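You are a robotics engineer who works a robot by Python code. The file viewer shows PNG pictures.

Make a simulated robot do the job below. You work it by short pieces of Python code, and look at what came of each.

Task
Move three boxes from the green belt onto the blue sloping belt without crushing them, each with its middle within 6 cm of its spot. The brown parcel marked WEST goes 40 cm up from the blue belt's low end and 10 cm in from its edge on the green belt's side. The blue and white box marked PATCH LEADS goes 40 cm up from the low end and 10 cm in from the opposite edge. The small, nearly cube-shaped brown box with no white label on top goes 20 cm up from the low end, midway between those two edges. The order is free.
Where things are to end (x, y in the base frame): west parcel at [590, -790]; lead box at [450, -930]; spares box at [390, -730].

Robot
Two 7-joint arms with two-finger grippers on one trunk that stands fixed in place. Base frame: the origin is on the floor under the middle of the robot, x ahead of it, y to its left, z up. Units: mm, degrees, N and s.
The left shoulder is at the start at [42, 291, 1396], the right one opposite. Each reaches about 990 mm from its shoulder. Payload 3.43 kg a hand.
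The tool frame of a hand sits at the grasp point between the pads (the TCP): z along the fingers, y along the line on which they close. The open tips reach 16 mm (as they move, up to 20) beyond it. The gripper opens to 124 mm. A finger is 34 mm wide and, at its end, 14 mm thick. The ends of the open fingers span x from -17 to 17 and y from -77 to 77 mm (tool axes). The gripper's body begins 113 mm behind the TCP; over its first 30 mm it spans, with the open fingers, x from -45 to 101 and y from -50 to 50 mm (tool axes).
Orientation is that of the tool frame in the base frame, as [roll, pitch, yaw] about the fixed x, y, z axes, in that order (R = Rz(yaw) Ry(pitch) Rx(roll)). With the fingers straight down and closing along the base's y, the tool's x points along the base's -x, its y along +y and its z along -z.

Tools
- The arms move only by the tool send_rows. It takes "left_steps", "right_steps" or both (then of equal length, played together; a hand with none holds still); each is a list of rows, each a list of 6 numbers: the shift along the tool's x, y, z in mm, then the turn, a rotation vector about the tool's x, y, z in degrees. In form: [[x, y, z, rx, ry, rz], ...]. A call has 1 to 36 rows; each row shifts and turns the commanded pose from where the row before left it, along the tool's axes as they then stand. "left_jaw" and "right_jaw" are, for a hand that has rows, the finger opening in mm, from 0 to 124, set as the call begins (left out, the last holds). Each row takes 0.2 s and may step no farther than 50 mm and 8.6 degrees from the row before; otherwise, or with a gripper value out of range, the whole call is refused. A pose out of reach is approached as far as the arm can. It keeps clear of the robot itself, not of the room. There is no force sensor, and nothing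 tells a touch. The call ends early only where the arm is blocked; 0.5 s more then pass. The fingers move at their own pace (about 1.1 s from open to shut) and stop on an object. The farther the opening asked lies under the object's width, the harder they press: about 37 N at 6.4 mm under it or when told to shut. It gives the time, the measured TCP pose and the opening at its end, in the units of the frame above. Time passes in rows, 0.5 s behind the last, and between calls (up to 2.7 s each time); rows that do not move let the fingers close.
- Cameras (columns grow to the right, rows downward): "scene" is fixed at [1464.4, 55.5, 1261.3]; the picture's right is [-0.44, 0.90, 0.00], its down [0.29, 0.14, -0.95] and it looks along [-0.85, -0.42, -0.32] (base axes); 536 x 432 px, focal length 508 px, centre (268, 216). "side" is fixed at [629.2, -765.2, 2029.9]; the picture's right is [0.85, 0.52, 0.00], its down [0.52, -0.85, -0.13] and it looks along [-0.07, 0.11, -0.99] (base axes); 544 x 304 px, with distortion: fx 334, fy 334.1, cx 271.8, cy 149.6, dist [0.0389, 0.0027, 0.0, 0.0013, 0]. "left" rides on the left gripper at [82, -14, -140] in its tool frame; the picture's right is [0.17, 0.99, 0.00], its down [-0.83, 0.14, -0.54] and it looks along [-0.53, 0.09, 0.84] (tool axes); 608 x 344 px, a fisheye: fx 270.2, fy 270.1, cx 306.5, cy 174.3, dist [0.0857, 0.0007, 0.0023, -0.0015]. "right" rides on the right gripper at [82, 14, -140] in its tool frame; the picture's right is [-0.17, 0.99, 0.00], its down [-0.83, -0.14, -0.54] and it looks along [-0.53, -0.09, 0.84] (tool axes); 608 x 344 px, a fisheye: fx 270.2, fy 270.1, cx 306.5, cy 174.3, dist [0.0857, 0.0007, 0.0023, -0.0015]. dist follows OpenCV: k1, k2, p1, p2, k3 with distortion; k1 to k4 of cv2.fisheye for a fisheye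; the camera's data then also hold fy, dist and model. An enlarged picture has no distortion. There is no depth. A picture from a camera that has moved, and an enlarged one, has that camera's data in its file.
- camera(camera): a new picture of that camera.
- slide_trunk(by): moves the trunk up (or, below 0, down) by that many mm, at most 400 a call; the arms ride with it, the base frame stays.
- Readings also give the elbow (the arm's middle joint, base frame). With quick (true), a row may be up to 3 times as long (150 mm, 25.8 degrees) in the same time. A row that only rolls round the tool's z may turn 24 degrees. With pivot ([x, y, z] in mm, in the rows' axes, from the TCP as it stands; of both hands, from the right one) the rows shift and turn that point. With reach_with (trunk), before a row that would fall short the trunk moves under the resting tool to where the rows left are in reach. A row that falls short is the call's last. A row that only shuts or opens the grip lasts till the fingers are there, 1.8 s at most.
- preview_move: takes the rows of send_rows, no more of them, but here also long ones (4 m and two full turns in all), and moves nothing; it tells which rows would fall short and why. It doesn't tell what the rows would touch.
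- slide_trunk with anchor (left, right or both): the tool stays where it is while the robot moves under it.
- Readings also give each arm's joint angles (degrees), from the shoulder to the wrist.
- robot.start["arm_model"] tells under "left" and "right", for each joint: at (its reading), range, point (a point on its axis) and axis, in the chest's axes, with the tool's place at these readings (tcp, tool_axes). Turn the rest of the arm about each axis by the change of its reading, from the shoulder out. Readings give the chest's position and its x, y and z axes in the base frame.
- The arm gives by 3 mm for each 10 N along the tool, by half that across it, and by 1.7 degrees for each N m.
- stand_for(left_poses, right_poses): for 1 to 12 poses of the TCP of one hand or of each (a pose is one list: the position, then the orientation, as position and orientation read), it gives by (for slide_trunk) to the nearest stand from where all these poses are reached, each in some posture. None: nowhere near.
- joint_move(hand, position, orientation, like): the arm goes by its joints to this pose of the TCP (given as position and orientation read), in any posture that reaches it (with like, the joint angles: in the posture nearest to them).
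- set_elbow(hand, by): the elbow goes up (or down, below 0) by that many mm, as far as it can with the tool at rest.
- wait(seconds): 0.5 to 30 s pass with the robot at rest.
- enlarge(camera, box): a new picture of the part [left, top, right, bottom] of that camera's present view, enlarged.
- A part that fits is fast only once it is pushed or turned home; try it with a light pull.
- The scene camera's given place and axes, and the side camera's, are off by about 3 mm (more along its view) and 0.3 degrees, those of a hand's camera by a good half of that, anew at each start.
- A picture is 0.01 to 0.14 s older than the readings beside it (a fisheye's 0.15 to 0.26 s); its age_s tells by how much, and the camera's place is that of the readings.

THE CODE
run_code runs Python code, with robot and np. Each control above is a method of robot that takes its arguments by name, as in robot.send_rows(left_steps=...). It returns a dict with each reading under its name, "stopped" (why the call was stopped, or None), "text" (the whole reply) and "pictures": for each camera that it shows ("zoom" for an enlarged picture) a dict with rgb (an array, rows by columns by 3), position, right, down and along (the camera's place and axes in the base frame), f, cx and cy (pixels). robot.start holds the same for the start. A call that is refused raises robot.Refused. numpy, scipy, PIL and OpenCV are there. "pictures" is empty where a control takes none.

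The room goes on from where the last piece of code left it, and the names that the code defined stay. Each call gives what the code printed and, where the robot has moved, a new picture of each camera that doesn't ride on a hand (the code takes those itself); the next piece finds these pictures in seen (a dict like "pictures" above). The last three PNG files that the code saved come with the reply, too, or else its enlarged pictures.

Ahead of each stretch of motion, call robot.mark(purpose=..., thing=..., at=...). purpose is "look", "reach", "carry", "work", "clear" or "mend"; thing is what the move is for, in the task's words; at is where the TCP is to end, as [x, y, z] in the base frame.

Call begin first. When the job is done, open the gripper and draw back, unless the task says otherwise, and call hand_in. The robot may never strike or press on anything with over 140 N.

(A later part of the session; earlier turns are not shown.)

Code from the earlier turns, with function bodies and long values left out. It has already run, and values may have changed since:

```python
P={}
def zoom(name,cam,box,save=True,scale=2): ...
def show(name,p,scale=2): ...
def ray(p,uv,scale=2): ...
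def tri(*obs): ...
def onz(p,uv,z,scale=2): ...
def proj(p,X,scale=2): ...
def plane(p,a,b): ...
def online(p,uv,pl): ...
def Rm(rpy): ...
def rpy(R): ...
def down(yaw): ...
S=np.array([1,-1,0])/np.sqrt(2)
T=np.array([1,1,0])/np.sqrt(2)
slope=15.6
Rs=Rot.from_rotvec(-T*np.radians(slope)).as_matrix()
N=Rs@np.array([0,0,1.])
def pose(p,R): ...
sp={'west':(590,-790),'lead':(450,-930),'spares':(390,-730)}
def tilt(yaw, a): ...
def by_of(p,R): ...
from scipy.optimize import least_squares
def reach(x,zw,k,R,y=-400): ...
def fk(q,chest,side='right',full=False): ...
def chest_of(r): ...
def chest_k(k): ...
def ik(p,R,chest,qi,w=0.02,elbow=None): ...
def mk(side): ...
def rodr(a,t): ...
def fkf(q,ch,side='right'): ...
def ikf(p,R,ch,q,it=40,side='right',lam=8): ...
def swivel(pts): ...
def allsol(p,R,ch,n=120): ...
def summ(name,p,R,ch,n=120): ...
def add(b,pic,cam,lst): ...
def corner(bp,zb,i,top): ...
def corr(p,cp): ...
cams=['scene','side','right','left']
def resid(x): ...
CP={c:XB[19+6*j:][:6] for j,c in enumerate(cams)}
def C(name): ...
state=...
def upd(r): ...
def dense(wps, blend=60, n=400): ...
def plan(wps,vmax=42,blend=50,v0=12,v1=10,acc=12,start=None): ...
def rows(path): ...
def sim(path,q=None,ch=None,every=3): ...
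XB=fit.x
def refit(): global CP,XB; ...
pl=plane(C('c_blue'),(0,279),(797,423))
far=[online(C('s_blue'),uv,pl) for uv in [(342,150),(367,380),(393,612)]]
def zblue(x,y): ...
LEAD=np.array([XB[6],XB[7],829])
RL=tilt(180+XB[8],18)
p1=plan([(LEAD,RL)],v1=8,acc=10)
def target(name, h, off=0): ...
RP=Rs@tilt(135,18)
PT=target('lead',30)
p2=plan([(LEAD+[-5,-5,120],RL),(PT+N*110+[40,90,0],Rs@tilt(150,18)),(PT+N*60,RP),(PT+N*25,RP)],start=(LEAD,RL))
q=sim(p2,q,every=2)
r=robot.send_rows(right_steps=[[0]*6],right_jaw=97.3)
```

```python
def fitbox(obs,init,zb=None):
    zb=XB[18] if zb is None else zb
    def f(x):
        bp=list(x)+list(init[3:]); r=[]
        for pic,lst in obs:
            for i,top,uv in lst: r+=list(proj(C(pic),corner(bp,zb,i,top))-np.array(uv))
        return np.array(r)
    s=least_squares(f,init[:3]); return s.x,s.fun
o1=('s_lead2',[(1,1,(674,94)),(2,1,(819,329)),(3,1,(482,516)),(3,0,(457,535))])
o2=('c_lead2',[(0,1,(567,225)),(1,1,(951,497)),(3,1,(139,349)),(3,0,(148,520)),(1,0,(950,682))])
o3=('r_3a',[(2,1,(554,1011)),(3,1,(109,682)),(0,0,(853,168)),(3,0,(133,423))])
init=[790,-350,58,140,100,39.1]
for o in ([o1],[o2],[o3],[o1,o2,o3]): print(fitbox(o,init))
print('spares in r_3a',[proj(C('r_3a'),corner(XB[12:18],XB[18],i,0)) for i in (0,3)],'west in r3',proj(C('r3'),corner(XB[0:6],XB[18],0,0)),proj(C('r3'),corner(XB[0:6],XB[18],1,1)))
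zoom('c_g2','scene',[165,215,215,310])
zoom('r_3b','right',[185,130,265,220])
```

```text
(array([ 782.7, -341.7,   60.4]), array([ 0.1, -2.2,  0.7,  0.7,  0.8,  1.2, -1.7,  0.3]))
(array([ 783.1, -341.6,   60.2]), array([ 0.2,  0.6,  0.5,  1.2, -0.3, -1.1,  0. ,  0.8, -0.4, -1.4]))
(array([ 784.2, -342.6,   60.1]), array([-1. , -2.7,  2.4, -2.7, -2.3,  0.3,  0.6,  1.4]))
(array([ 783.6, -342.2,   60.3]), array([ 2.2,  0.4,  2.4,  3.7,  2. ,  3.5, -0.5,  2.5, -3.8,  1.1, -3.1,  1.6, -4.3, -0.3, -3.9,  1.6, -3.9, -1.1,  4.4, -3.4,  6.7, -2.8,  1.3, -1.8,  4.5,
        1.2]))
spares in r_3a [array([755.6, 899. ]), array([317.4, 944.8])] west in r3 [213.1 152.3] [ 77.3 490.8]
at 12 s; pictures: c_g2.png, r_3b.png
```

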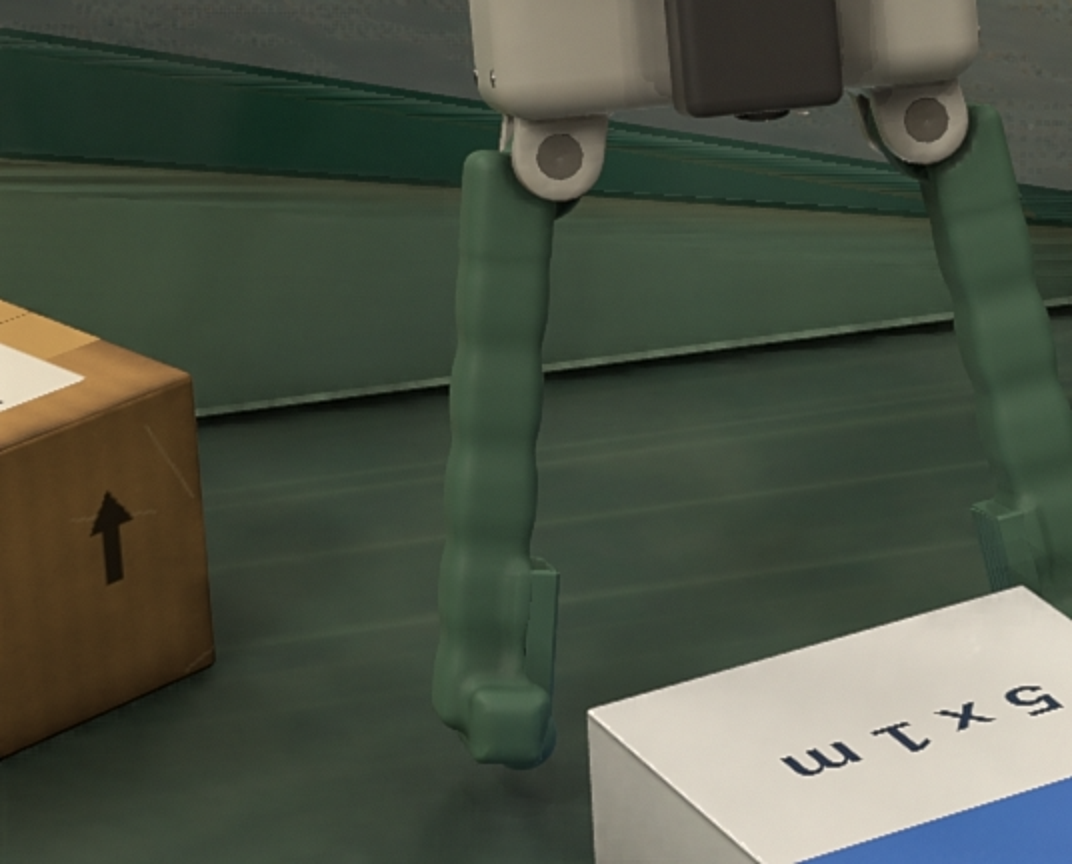

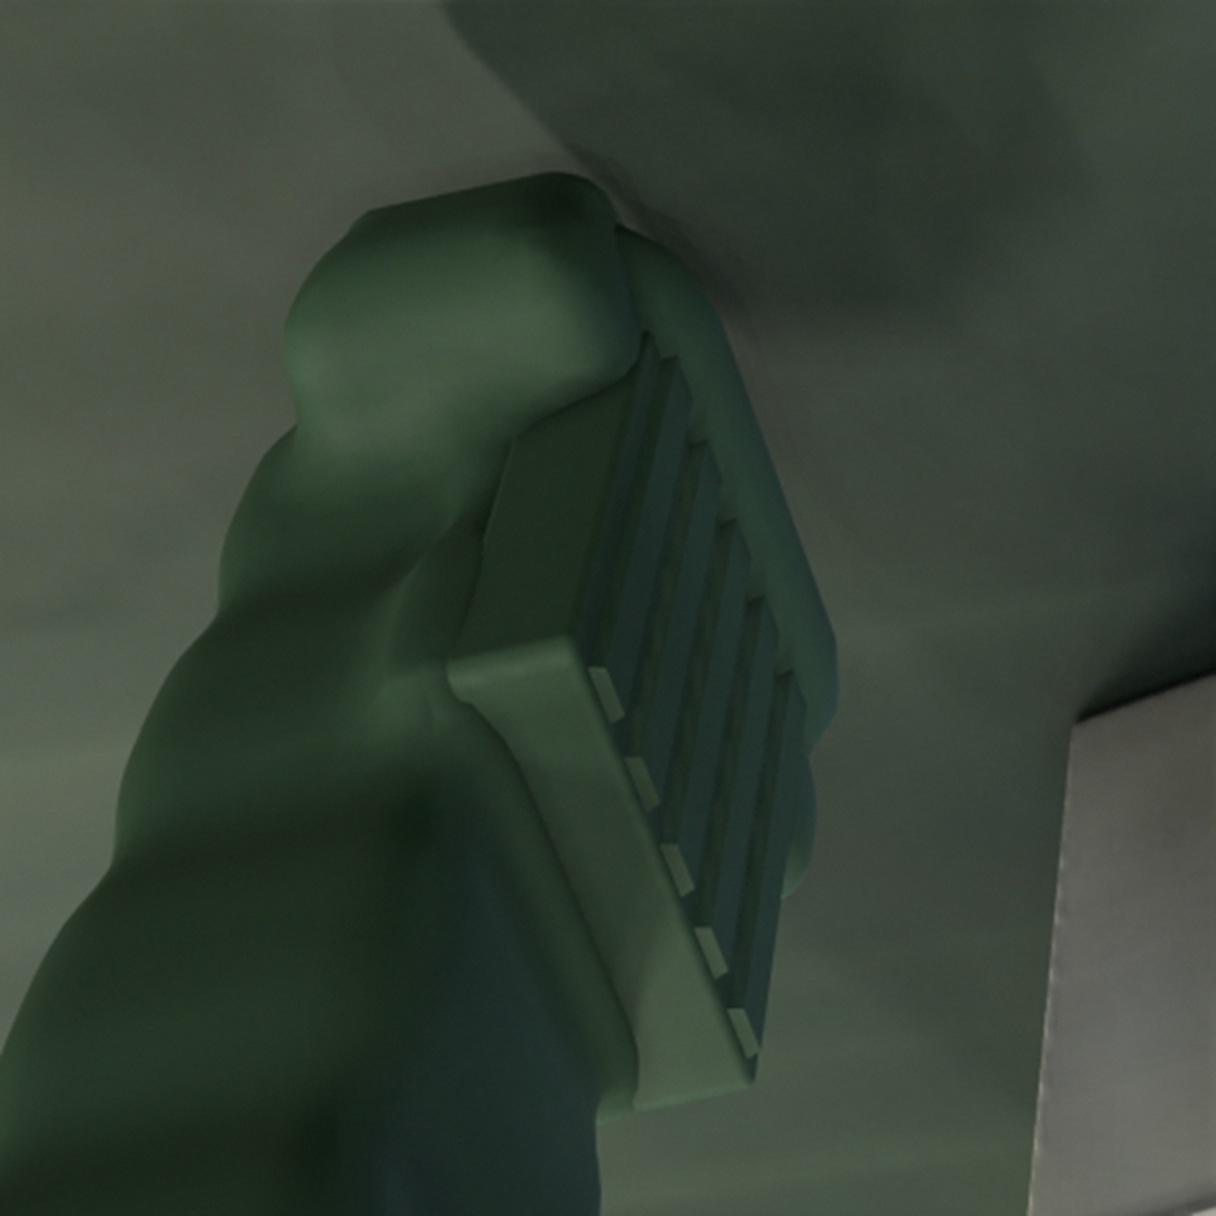

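```python
LB=np.array([783.8,-342.3]); th=60.2; ax=np.array([np.cos(np.radians(th)),np.sin(np.radians(th)),0])
for a in (18,24,30):
    LEAD=np.array([*LB,830]); RL=tilt(180+th,a)
    p1=plan([(LEAD-ax*97+[0,0,6],RL),(LEAD,RL)],blend=15,vmax=35,v0=20,v1=8,acc=10)
    RP=Rs@tilt(135,a); PT=target('lead',30)
    p2=plan([(LEAD+[-15,-25,110],RL),(PT+N*110+[40,90,0],Rs@tilt(152,a)),(PT+N*60,RP),(PT+N*25,RP)],start=(LEAD,RL))
    print(a,len(p1),len(p2),robot.preview_move(right_steps=rows(p1)+rows(p2))['text'])
    q=sim(p1,every=4);q=sim(p2,q,every=4)
```

```text
18 9 23 every row is in reach
0 [ 730. -424.  827.] [ -8. 136.  39.  85. -51.  31.  90.] err 0.0 elbow [ 374. -543. 1186.]
4 [ 744. -412.  835.] [-10. 142.  36.  77. -48.  42.  73.] err 0.0 elbow [ 397. -515. 1191.]
8 [ 784. -342.  830.] [-22. 147.  56.  66. -63.  36.  68.] err 0.2 elbow [ 445. -478. 1151.]
0 [ 784. -342.  830.] [-22. 147.  56.  66. -63.  36.  68.] err 0.2 elbow [ 445. -478. 1151.]
4 [ 762. -377.  932.] [-16. 145.  65.  59. -82.  35.  58.] err 0.0 elbow [ 425. -485. 1182.]
8 [ 674. -509.  968.] [ -1. 122.  63.  84. -84.  22.  82.] err 0.1 elbow [ 300. -603. 1175.]
12 [ 584. -644.  995.] [ 36. 112.  29.  93. -84.  16.  97.] err 0.0 elbow [ 179. -642. 1173.]
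16 [ 493. -778. 1022.] [ 66. 114.  -2.  89. -84.   9. 106.] err 0.0 elbow [  98. -642. 1175.]
20 [ 441. -912.  975.] [ 75. 110. -17.  73. -80.   0. 109.] err 0.0 elbow [  93. -655. 1139.]
22 [ 443. -923.  948.] [ 78. 108. -21.  72. -78.  -2. 109.] err 0.3 elbow [  95. -661. 1122.]
24 9 23 every row is in reach
0 [ 730. -424.  827.] [ -8. 136.  39.  85. -51.  31.  90.] err 0.0 elbow [ 374. -543. 1186.]
4 [ 743. -414.  835.] [-10. 136.  37.  79. -45.  41.  73.] err 0.0 elbow [ 380. -542. 1179.]
8 [ 784. -342.  830.] [-16. 145.  42.  74. -43.  40.  80.] err 0.1 elbow [ 423. -496. 1173.]
0 [ 784. -342.  830.] [-16. 145.  42.  74. -43.  40.  80.] err 0.1 elbow [ 423. -496. 1173.]
4 [ 762. -377.  932.] [ -4. 144.  39.  73. -50.  48.  78.] err 0.0 elbow [ 384. -503. 1224.]
8 [ 674. -509.  968.] [ 17. 123.  35.  92. -63.  29.  90.] err 0.0 elbow [ 253. -605. 1208.]
12 [ 584. -644.  995.] [ 43. 106.  28.  97. -83.  11.  98.] err 0.0 elbow [ 161. -657. 1138.]
16 [ 493. -778. 1022.] [ 81. 110. -10.  94. -84.   3. 107.] err 0.2 elbow [  79. -654. 1138.]
20 [ 441. -912.  975.] [ 93. 109. -29.  81. -78.  -6. 111.] err 0.0 elbow [  66. -660. 1110.]
22 [ 443. -923.  948.] [ 96. 109. -36.  80. -74.  -7. 111.] err 0.1 elbow [  66. -662. 1101.]
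30 10 23 every row is in reach
0 [ 730. -424.  827.] [ -8. 136.  39.  85. -51.  31.  90.] err 0.0 elbow [ 374. -543. 1186.]
4 [ 735. -426.  835.] [ -9. 131.  38.  82. -43.  39.  75.] err 0.0 elbow [ 357. -569. 1167.]
8 [ 780. -348.  830.] [-16. 139.  44.  77. -38.  39.  80.] err 0.0 elbow [ 405. -527. 1160.]
9 [ 784. -342.  830.] [-17. 140.  44.  77. -38.  39.  80.] err 0.1 elbow [ 409. -523. 1160.]
0 [ 784. -342.  830.] [-17. 140.  44.  77. -38.  39.  80.] err 0.1 elbow [ 409. -523. 1160.]
4 [ 762. -377.  932.] [ -4. 138.  42.  76. -46.  46.  79.] err 0.0 elbow [ 369. -532. 1209.]
8 [ 674. -509.  968.] [ 18. 116.  37.  95. -61.  26.  90.] err 0.0 elbow [ 234. -627. 1180.]
12 [ 584. -644.  995.] [ 54. 100.  21. 101. -83.   7.  97.] err 0.1 elbow [ 148. -668. 1098.]
16 [ 493. -778. 1022.] [ 98. 108. -22.  99. -83.  -2. 107.] err 0.1 elbow [  63. -661. 1101.]
20 [ 441. -912.  975.] [106. 111. -42.  88. -72. -10. 112.] err 0.0 elbow [  39. -658. 1092.]
22 [ 443. -923.  948.] [107. 111. -48.  88. -67. -11. 112.] err 0.1 elbow [  38. -659. 1086.]
at 12 s; pictures: scene, side
```

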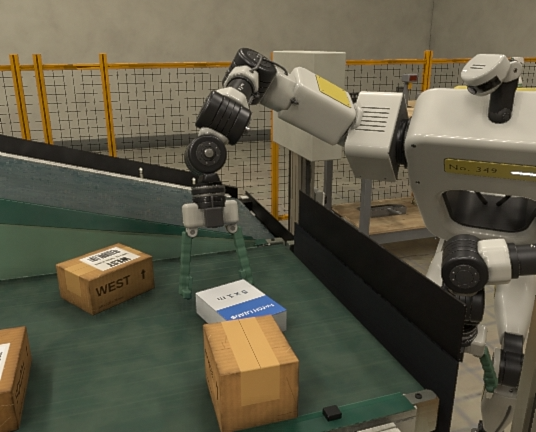

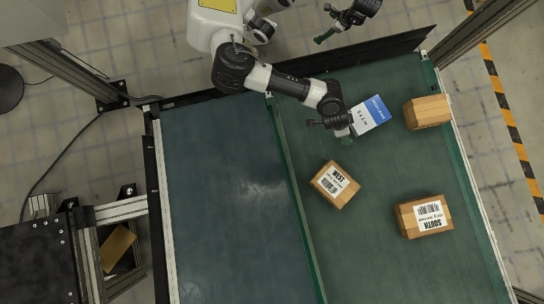

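```python
a=24
LEAD=np.array([*LB,830]); RL=tilt(180+th,a)
p1=plan([(LEAD-ax*99+[0,0,6],RL),(LEAD,RL)],blend=15,vmax=35,v0=20,v1=8,acc=10)
lat=np.array([-ax[1],ax[0],0])
for p,R in p1:
    print([ (round((x-LEAD)@ax),round((x-LEAD)@lat)) for x in (p+R@[-17,62,10],p+R@[-17,-62,10])], round(min((p+R@[17,y,20])[2] for y in(-70,70))))
robot.mark(purpose='mend',thing='blue and white box marked PATCH LEADS',at=[float(round(v)) for v in LEAD])
r=robot.send_rows(right_steps=rows(p1),right_jaw=124); upd(r)
show('r4',robot.camera(camera='right')['pictures']['right'])
zoom('c_g3','scene',[170,225,310,345])
```

```text
[(-62, 60), (-98, -59)] 802
[(-65, 61), (-94, -60)] 804
[(-69, 61), (-89, -61)] 806
[(-75, 62), (-84, -62)] 809
[(-64, 62), (-64, -62)] 810
[(-31, 62), (-31, -62)] 808
[(-5, 62), (-5, -62)] 806
[(12, 62), (12, -62)] 805
[(20, 62), (20, -62)] 805
time: 13.6
left_position: [454.8, -4.7, 589.3]
left_orientation: [-179.8, -24.6, 179.8]
left_width: 124.0
left_joint angles: [121.4, 0.1, -98.4, 82.9, -83.3, 15.0, 172.6]
left_elbow: [513.4, 261.5, 941.8]
right_position: [783.0, -342.9, 830.3]
right_orientation: [179.9, 24.0, -119.7]
right_width: 123.8
right_joint angles: [-15.3, 144.7, 42.0, 73.9, -42.4, 40.6, 79.8]
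right_elbow: [422.8, -496.6, 1174.1]
right joints allow a turn about the tool's z of: [110.0, -250.0]
trunk travel left (down, up): [-172.0, 419.0]
chest position: [119.7, 0.0, 1031.5]
chest axes: [[0.7438, 0.0001, -0.6684], [-0.0001, 1.0, 0.0], [0.6684, 0.0, 0.7438]]
at 14 s; pictures: scene, side, r4.png, c_g3.png
```

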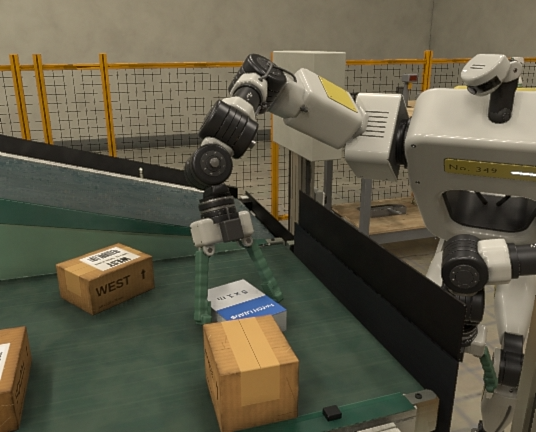

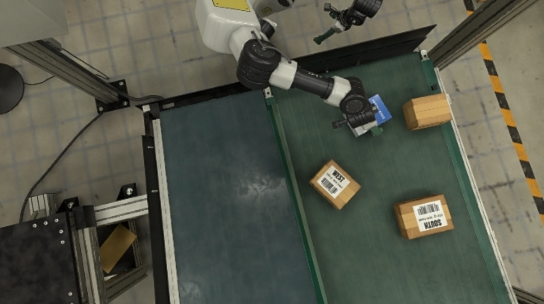

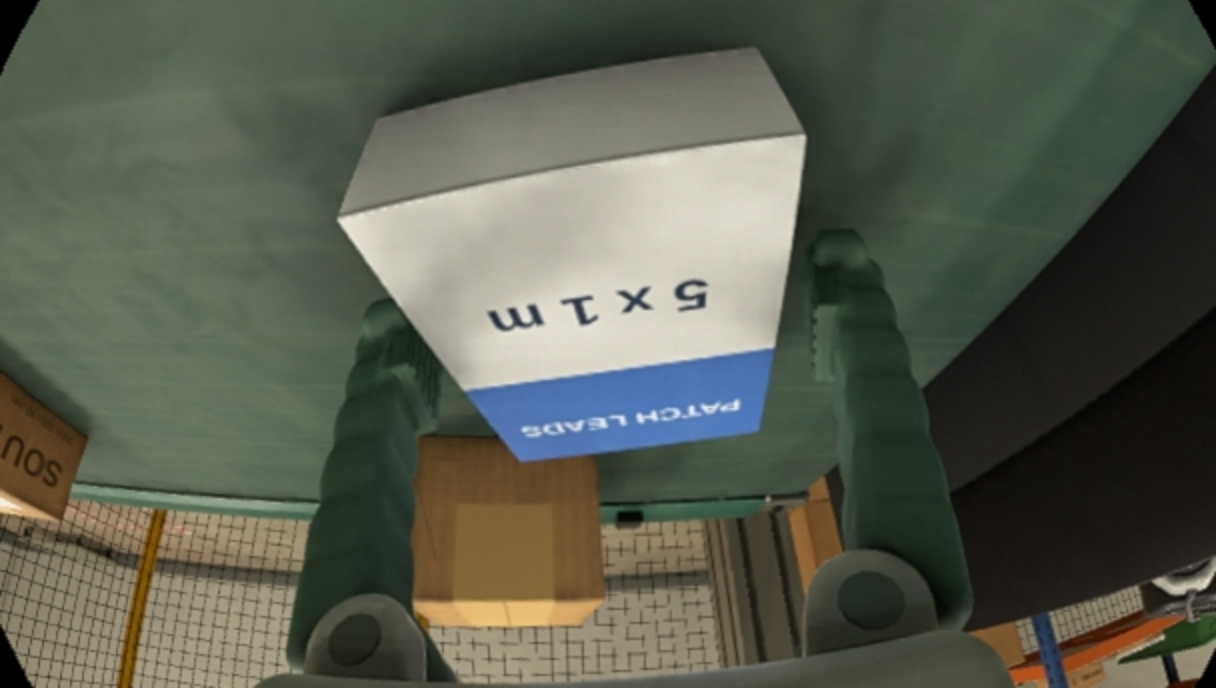

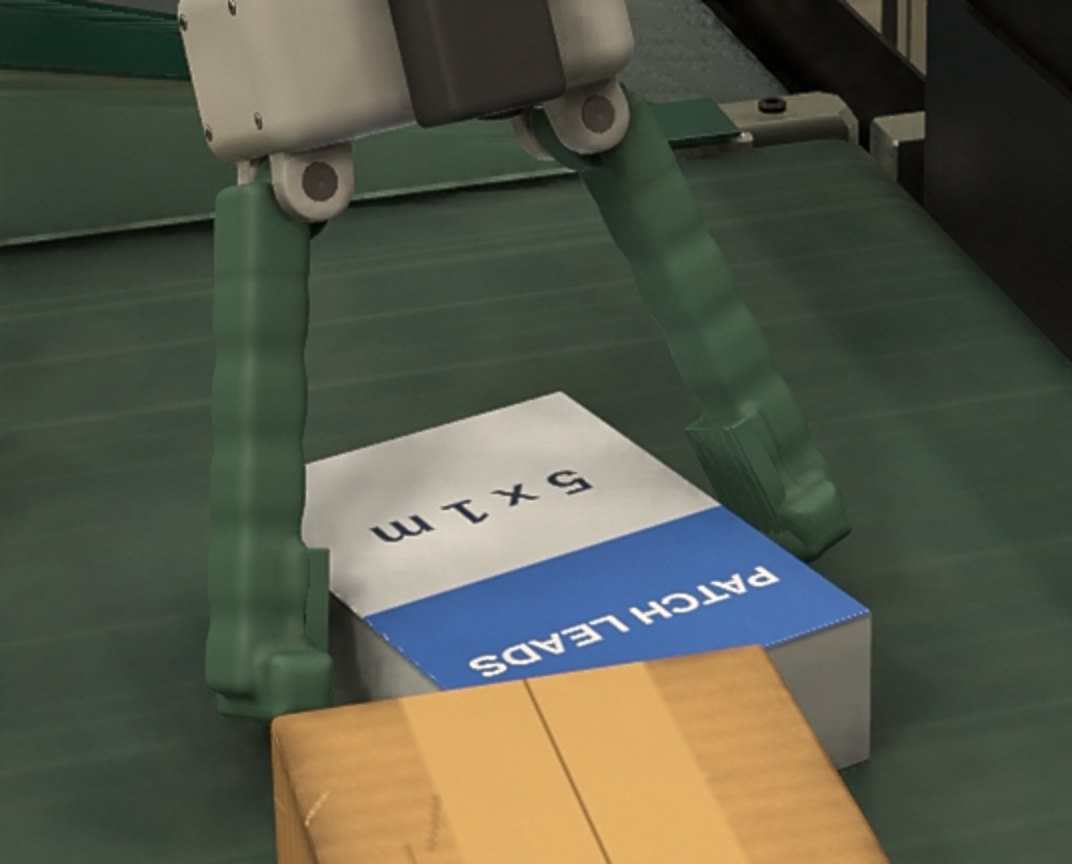

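```python
def totool(X,p=None,R=None):
    p=state['p'] if p is None else p; R=state['R'] if R is None else R
    return R.T@(X-p)
p3=np.array([729.8,-424.4,826.6]);R3=Rm([-179.7,17.8,-136.6])
def onx(pic,uv,x,p,R):
    o,d=ray(C(pic),uv); o=R.T@(o-p); d=R.T@d; return o+d*(x-o[0])/d[0]
def mirror(picA,uvA,picB,uvB,p,R):
    o1,d1=ray(C(picA),uvA);o2,d2=ray(C(picB),uvB)
    M=np.array([1,-1,1]); rs=[((R.T@(o1-p))*M,(R.T@d1)*M),(R.T@(o2-p),R.T@d2)]
    A=sum(np.eye(3)-np.outer(d,d) for o,d in rs); b=sum((np.eye(3)-np.outer(d,d))@o for o,d in rs)
    return np.linalg.solve(A,b)
print('pad top near',mirror('r_3b',(570,637),'r_3a',(945,233),p3,R3),'far',mirror('r_3b',(752,1085),'r_3a',(945,468),p3,R3))
for x in (-12,):
    print('A front edge',[onx('c_g2',uv,x,p3,R3) for uv in [(559,572),(553,690),(555,745),(520,768)]])
    print('B front edge',[onx('c_g2',uv,x,p3,R3) for uv in [(995,517),(1010,585)]])
    print('hinges',[onx('c_g2',uv,-20,p3,R3) for uv in [(560,157),(926,120)]])
print('A rear edge',[onx('r_3b',uv,12,p3,R3) for uv in [(570,637),(640,365)]])
print('A front edge',[onx('r_3b',uv,-12,p3,R3) for uv in [(752,1085),(800,700)]])
zoom('c_g4','scene',[250,268,300,316])
zoom('c_g5','scene',[185,285,235,330])
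```

```text
pad top near [ 10.5  49.1 -14.3] far [-15.7  49.1 -14.5]
A front edge [array([-12. , -43.6, -20.7]), array([-12. , -46.9,   3. ]), array([-12. , -47.5,  14.2]), array([-12. , -55. ,  17.9])]
B front edge [array([-12. ,  47.6, -21. ]), array([-12. ,  49.6,  -6.5])]
hinges [array([ -20. ,  -36.8, -105.2]), array([ -20. ,   38.8, -105.4])]
A rear edge [array([ 12. , -47.9, -16.5]), array([ 12. , -51.8,   9.8])]
A front edge [array([-12. , -46.7, -19.1]), array([-12. , -52. ,  14.5])]
at 14 s; pictures: c_g4.png, c_g5.png
```

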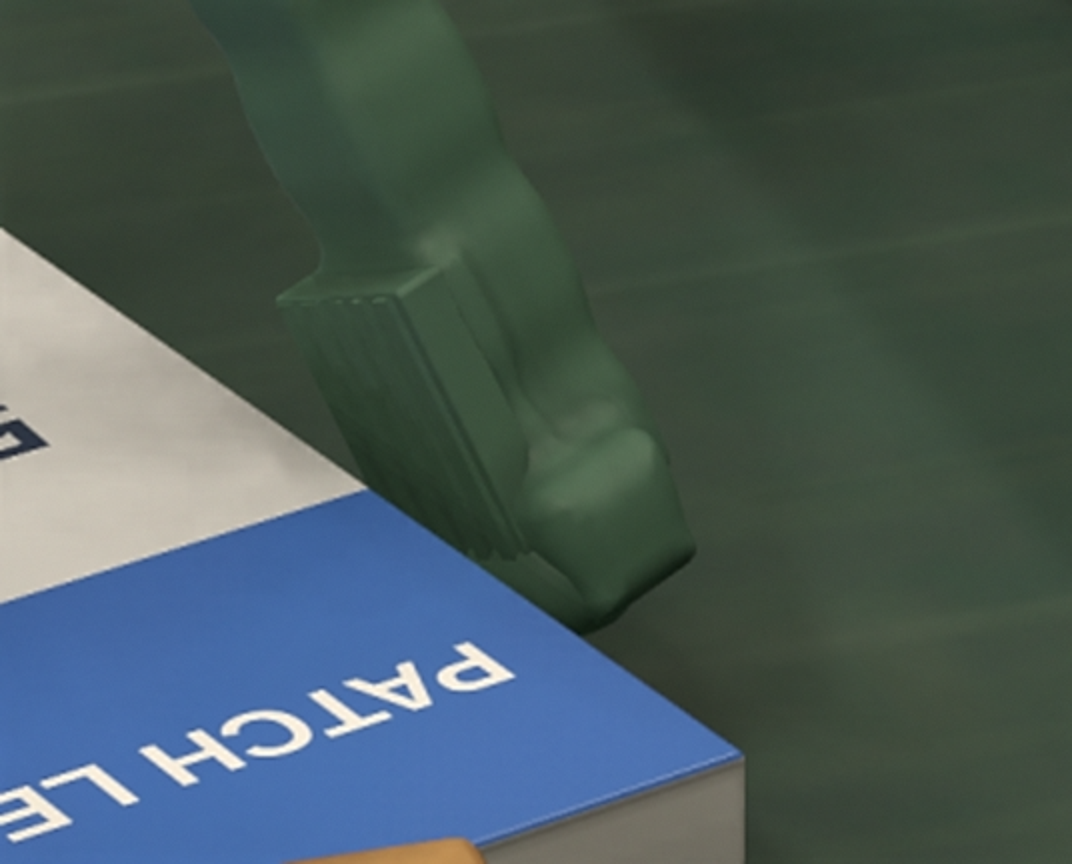

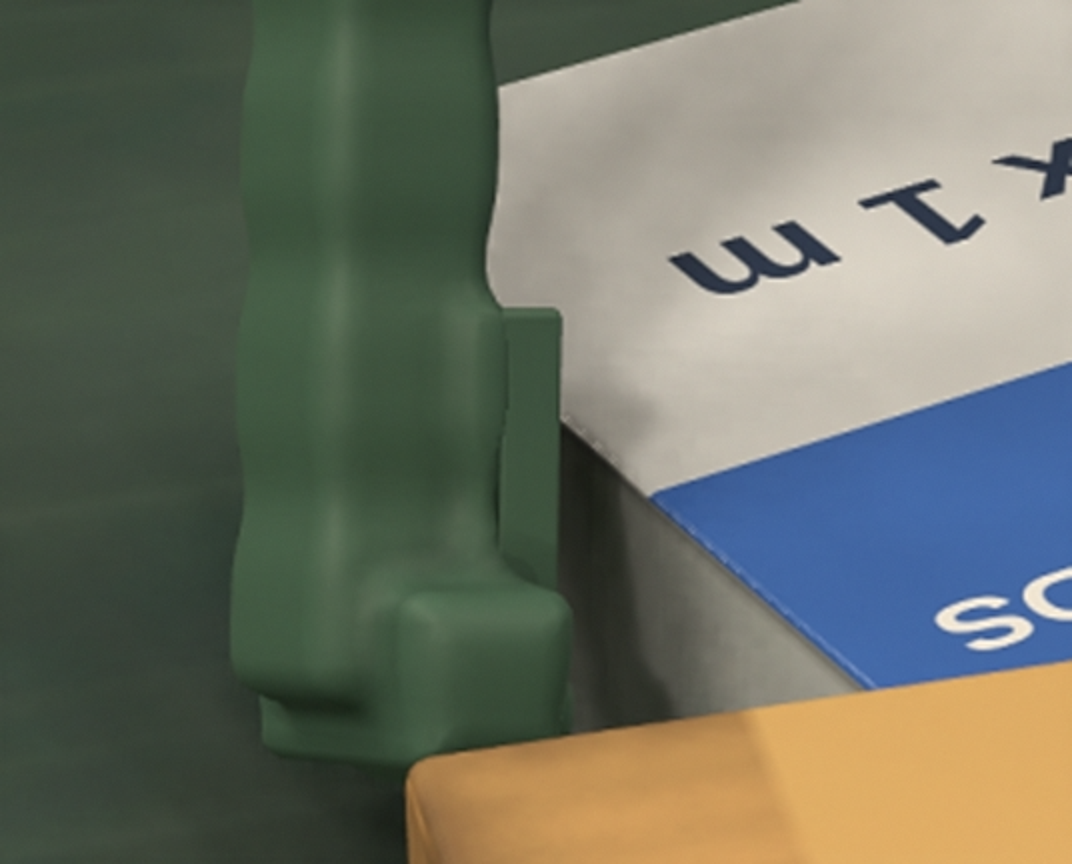

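```python
def brief(r):
    state['p']=np.array(r['right_position']);state['R']=Rm(r['right_orientation']);state['q']=np.array(r['right_joint angles']);state['ch']=chest_of(r);state['r']=r
    print({k:r[k] for k in ('time','stopped','right_position','right_orientation','right_width','right_joint angles','right_elbow','chest position')})
    extra=[l for l in r['text'].split('\n') if not l.startswith(('time','left_','right_','trunk travel','chest','right joints allow'))]
    if extra: print(extra)
robot.mark(purpose='reach',thing='blue and white box marked PATCH LEADS',at=[float(round(v)) for v in LEAD])
r=robot.send_rows(right_steps=[[0]*6],right_jaw=101); brief(r)
zoom('r_5a','right',[330,100,450,210])
zoom('r_5b','right',[170,130,290,240])
zoom('c_g6','scene',[250,268,300,316])
```

```text
{'time': 14.3, 'stopped': None, 'right_position': [783.0, -343.0, 830.3], 'right_orientation': [180.0, 24.0, -119.7], 'right_width': 105.7, 'right_joint angles': [-15.3, 144.7, 42.0, 74.0, -42.4, 40.5, 79.8], 'right_elbow': [422.8, -496.6, 1174.1], 'chest position': [119.7, 0.0, 1031.5]}
at 14 s; pictures: scene, side, r_5a.png, r_5b.png, c_g6.png
```

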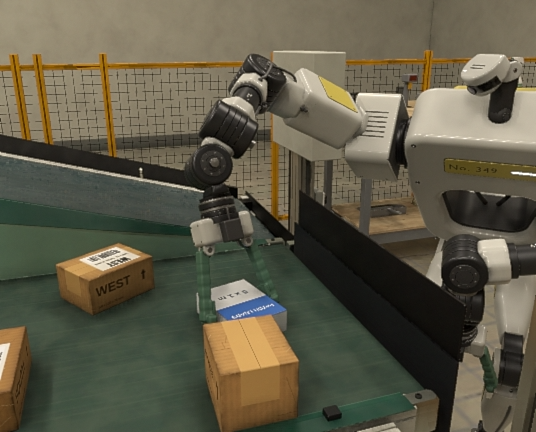

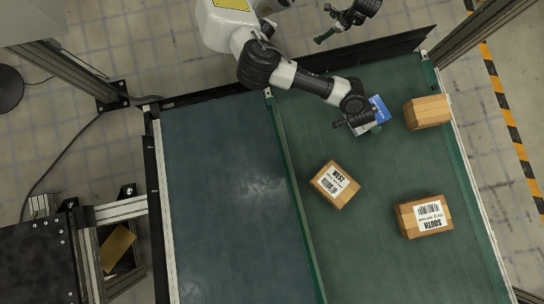

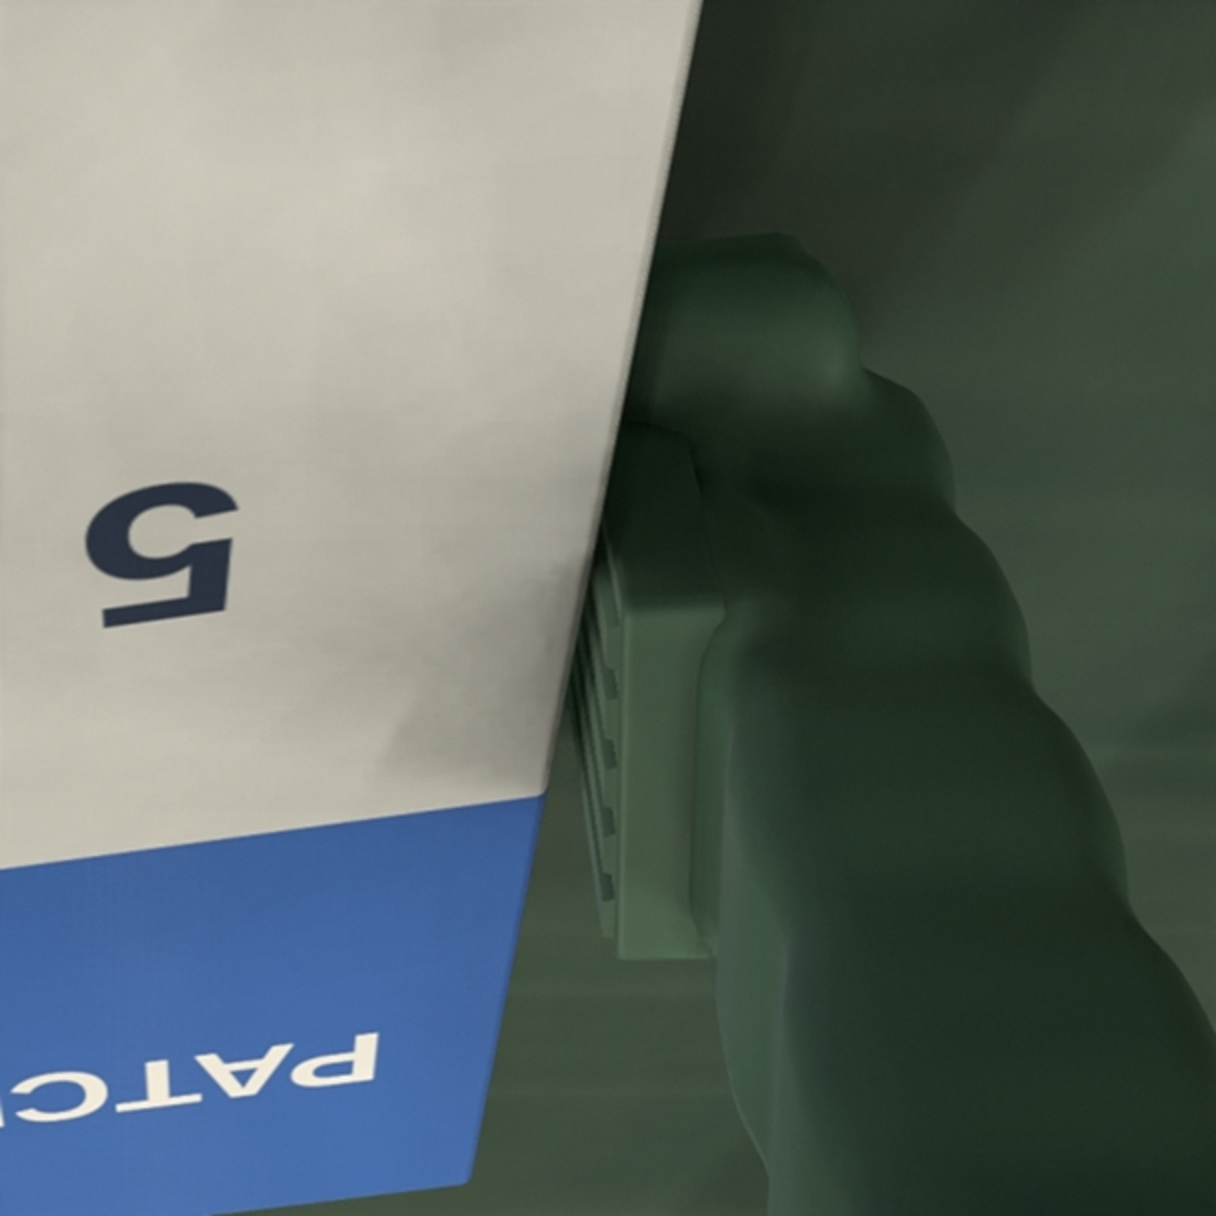

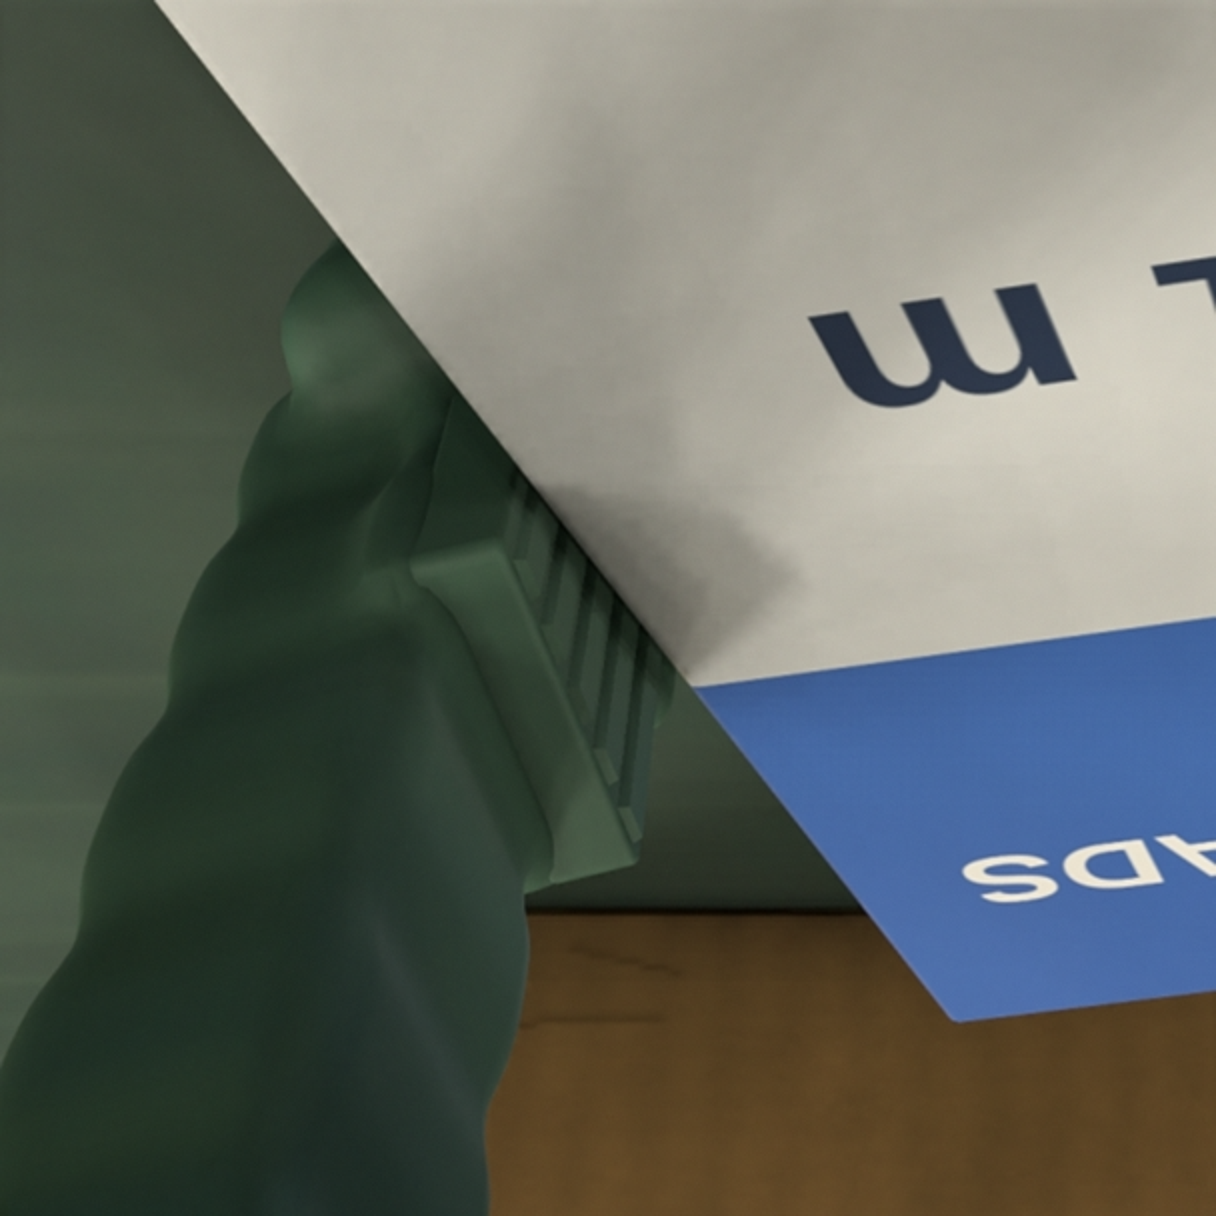

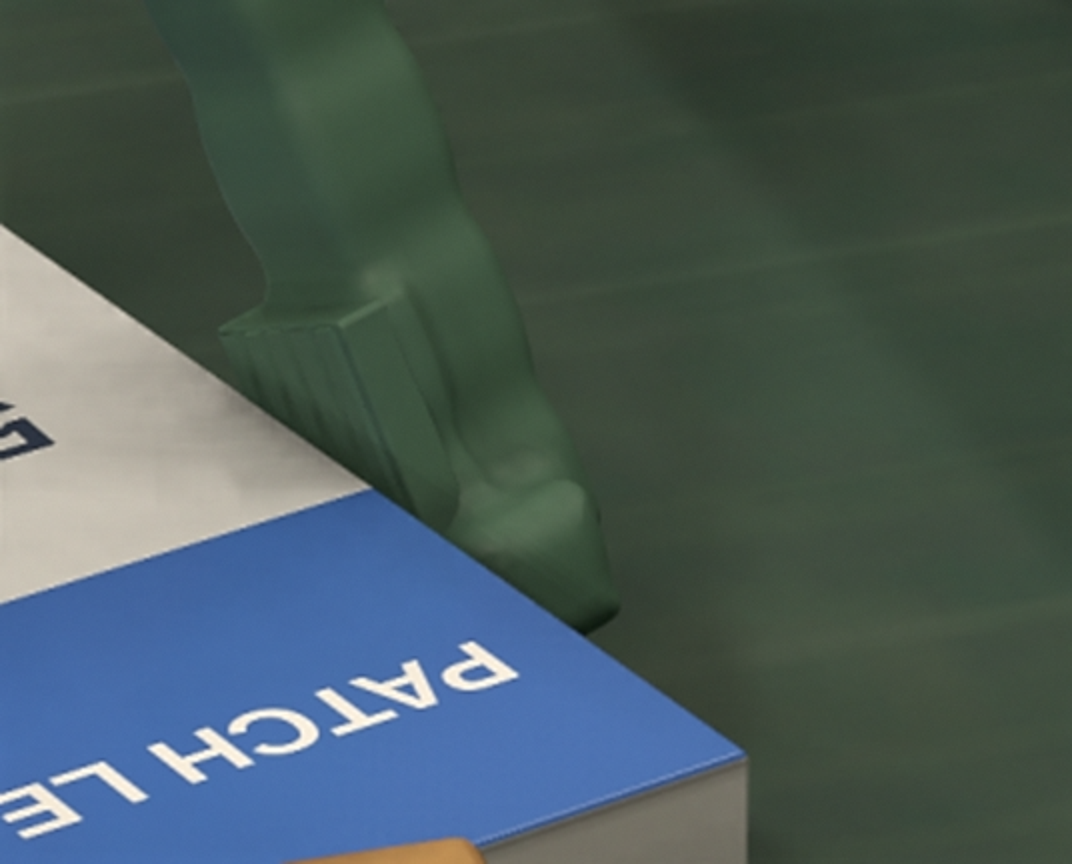

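```python
r=robot.wait(seconds=0.5); brief(r)
zoom('r_6a','right',[330,100,450,210])
zoom('r_6b','right',[170,130,290,240])
p5,R5=state['p'],state['R']
print('A top edge',onx('r_6b',(500,543),12,p5,R5),onx('r_6b',(637,862),-12,p5,R5))
print('B top edge',onx('r_6a',(625,612),12,p5,R5),onx('r_6a',(618,958),-12,p5,R5))
print('box',totool(onz(C('r_6b'),(695,687),838.5)),totool(onz(C('r_6a'),(545,793),838.5)))
```

```text
{'time': 14.8, 'stopped': None, 'right_position': [783.0, -343.0, 830.3], 'right_orientation': [179.9, 24.0, -119.7], 'right_width': 105.0, 'right_joint angles': [-15.3, 144.7, 42.0, 74.0, -42.4, 40.5, 79.8], 'right_elbow': [422.8, -496.6, 1174.1], 'chest position': [119.7, 0.0, 1031.5]}
A top edge [ 12.  -50.1 -18. ] [-12.  -49.3 -19.4]
B top edge [ 12.   50.3 -19.2] [-12.   50.1 -19.8]
box [ -8.9 -47.8  -5.1] [-9.4 49.6 -4.7]
at 15 s; pictures: scene, side, r_6a.png, r_6b.png
```

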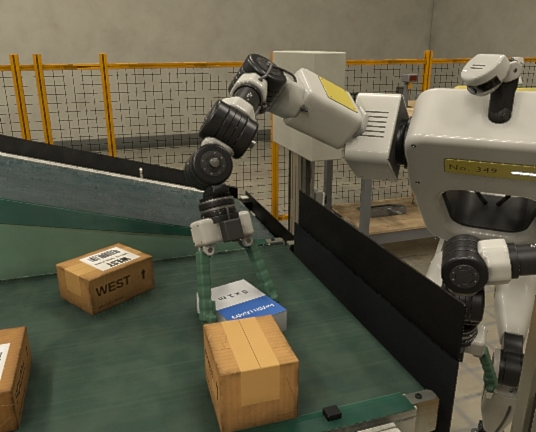

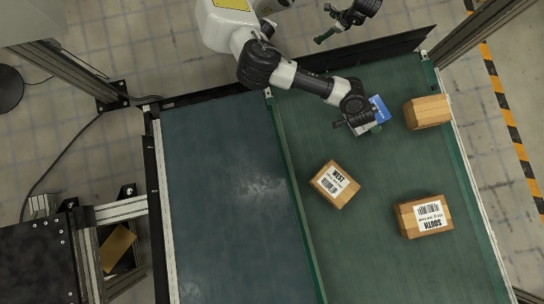

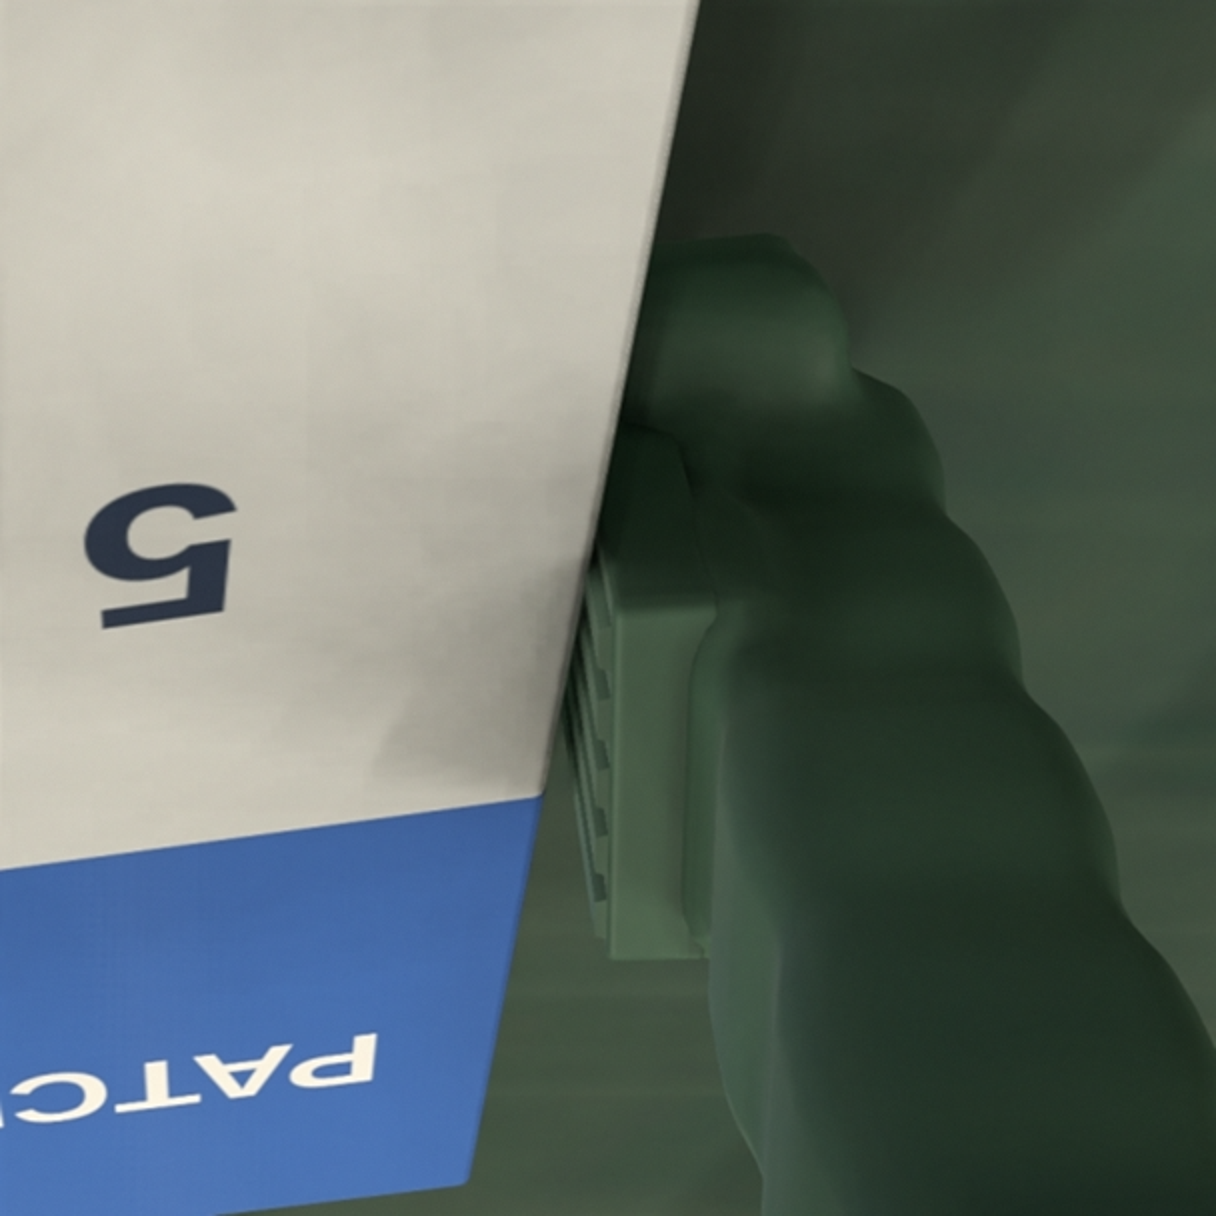

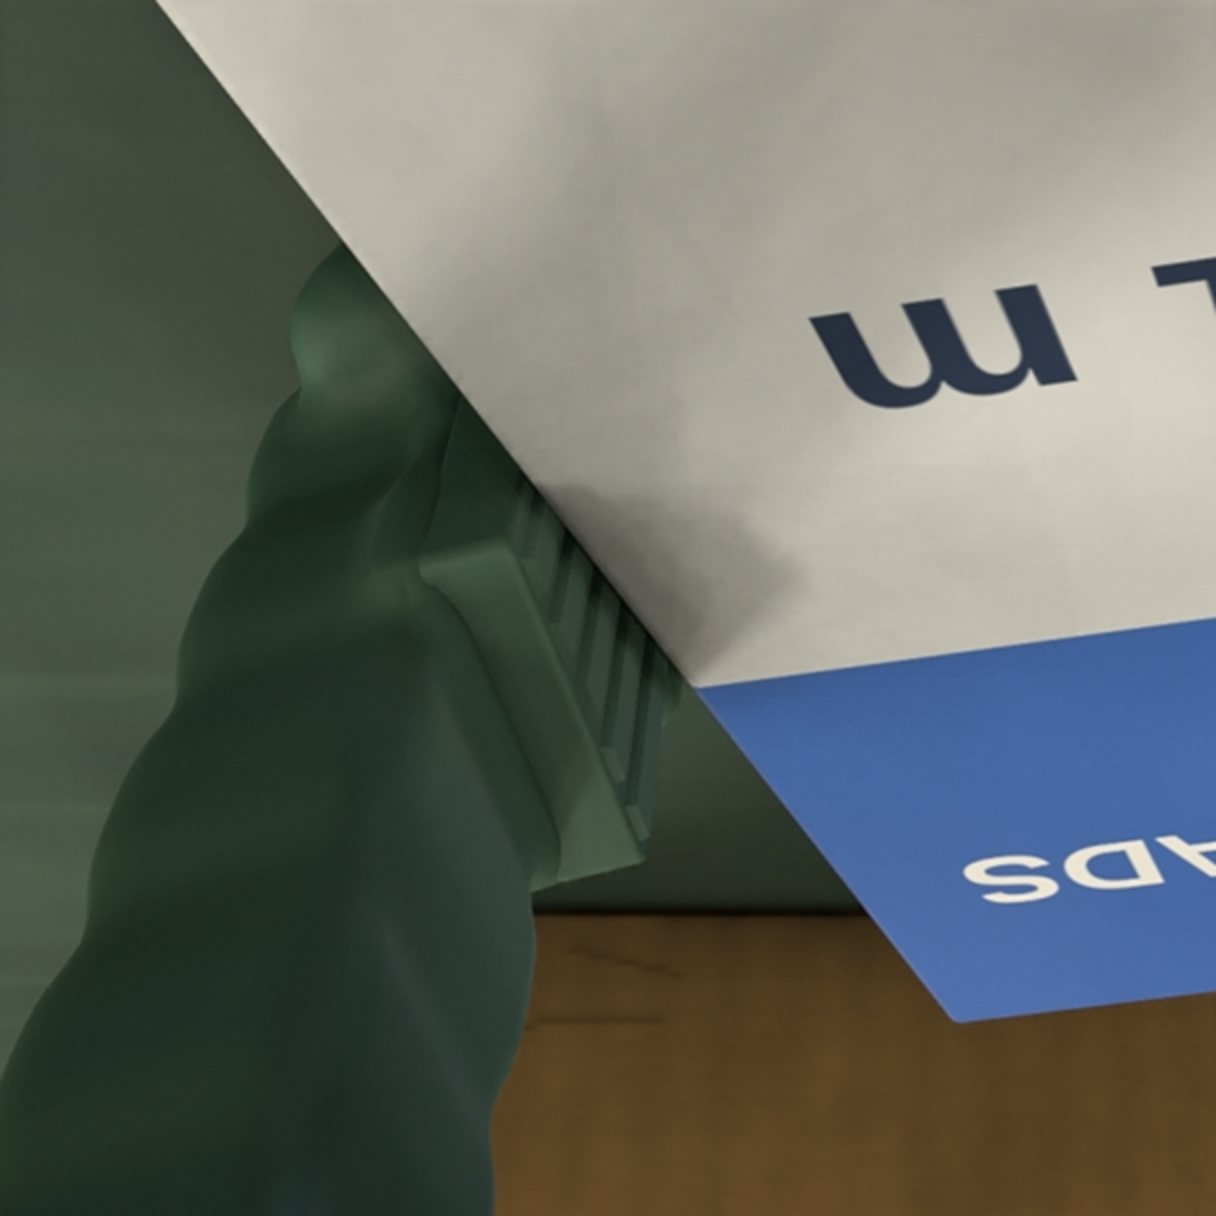

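```python
show('r6',robot.camera(camera='right')['pictures']['right'],scale=1)
PT=target('lead',31)
robot.mark(purpose='carry',thing='blue and white box marked PATCH LEADS',at=[float(round(v)) for v in PT])
pl1=plan([(state['p']+[-10,-20,75],state['R'])],v0=8,acc=10,v1=15)
print(robot.preview_move(right_steps=rows(pl1))['text'])
r=robot.send_rows(right_steps=rows(pl1)); brief(r)
show('r7',robot.camera(camera='right')['pictures']['right'],scale=1)
zoom('c_g7','scene',[160,200,310,330])
```

```text
every row is in reach
{'time': 16.2, 'stopped': None, 'right_position': [772.3, -361.6, 908.1], 'right_orientation': [179.9, 23.9, -119.7], 'right_width': 105.0, 'right_joint angles': [-7.5, 145.3, 39.2, 71.9, -47.3, 48.0, 77.3], 'right_elbow': [401.0, -493.8, 1211.8], 'chest position': [119.8, 0.0, 1031.5]}
at 16 s; pictures: scene, side, r6.png, r7.png, c_g7.png
```

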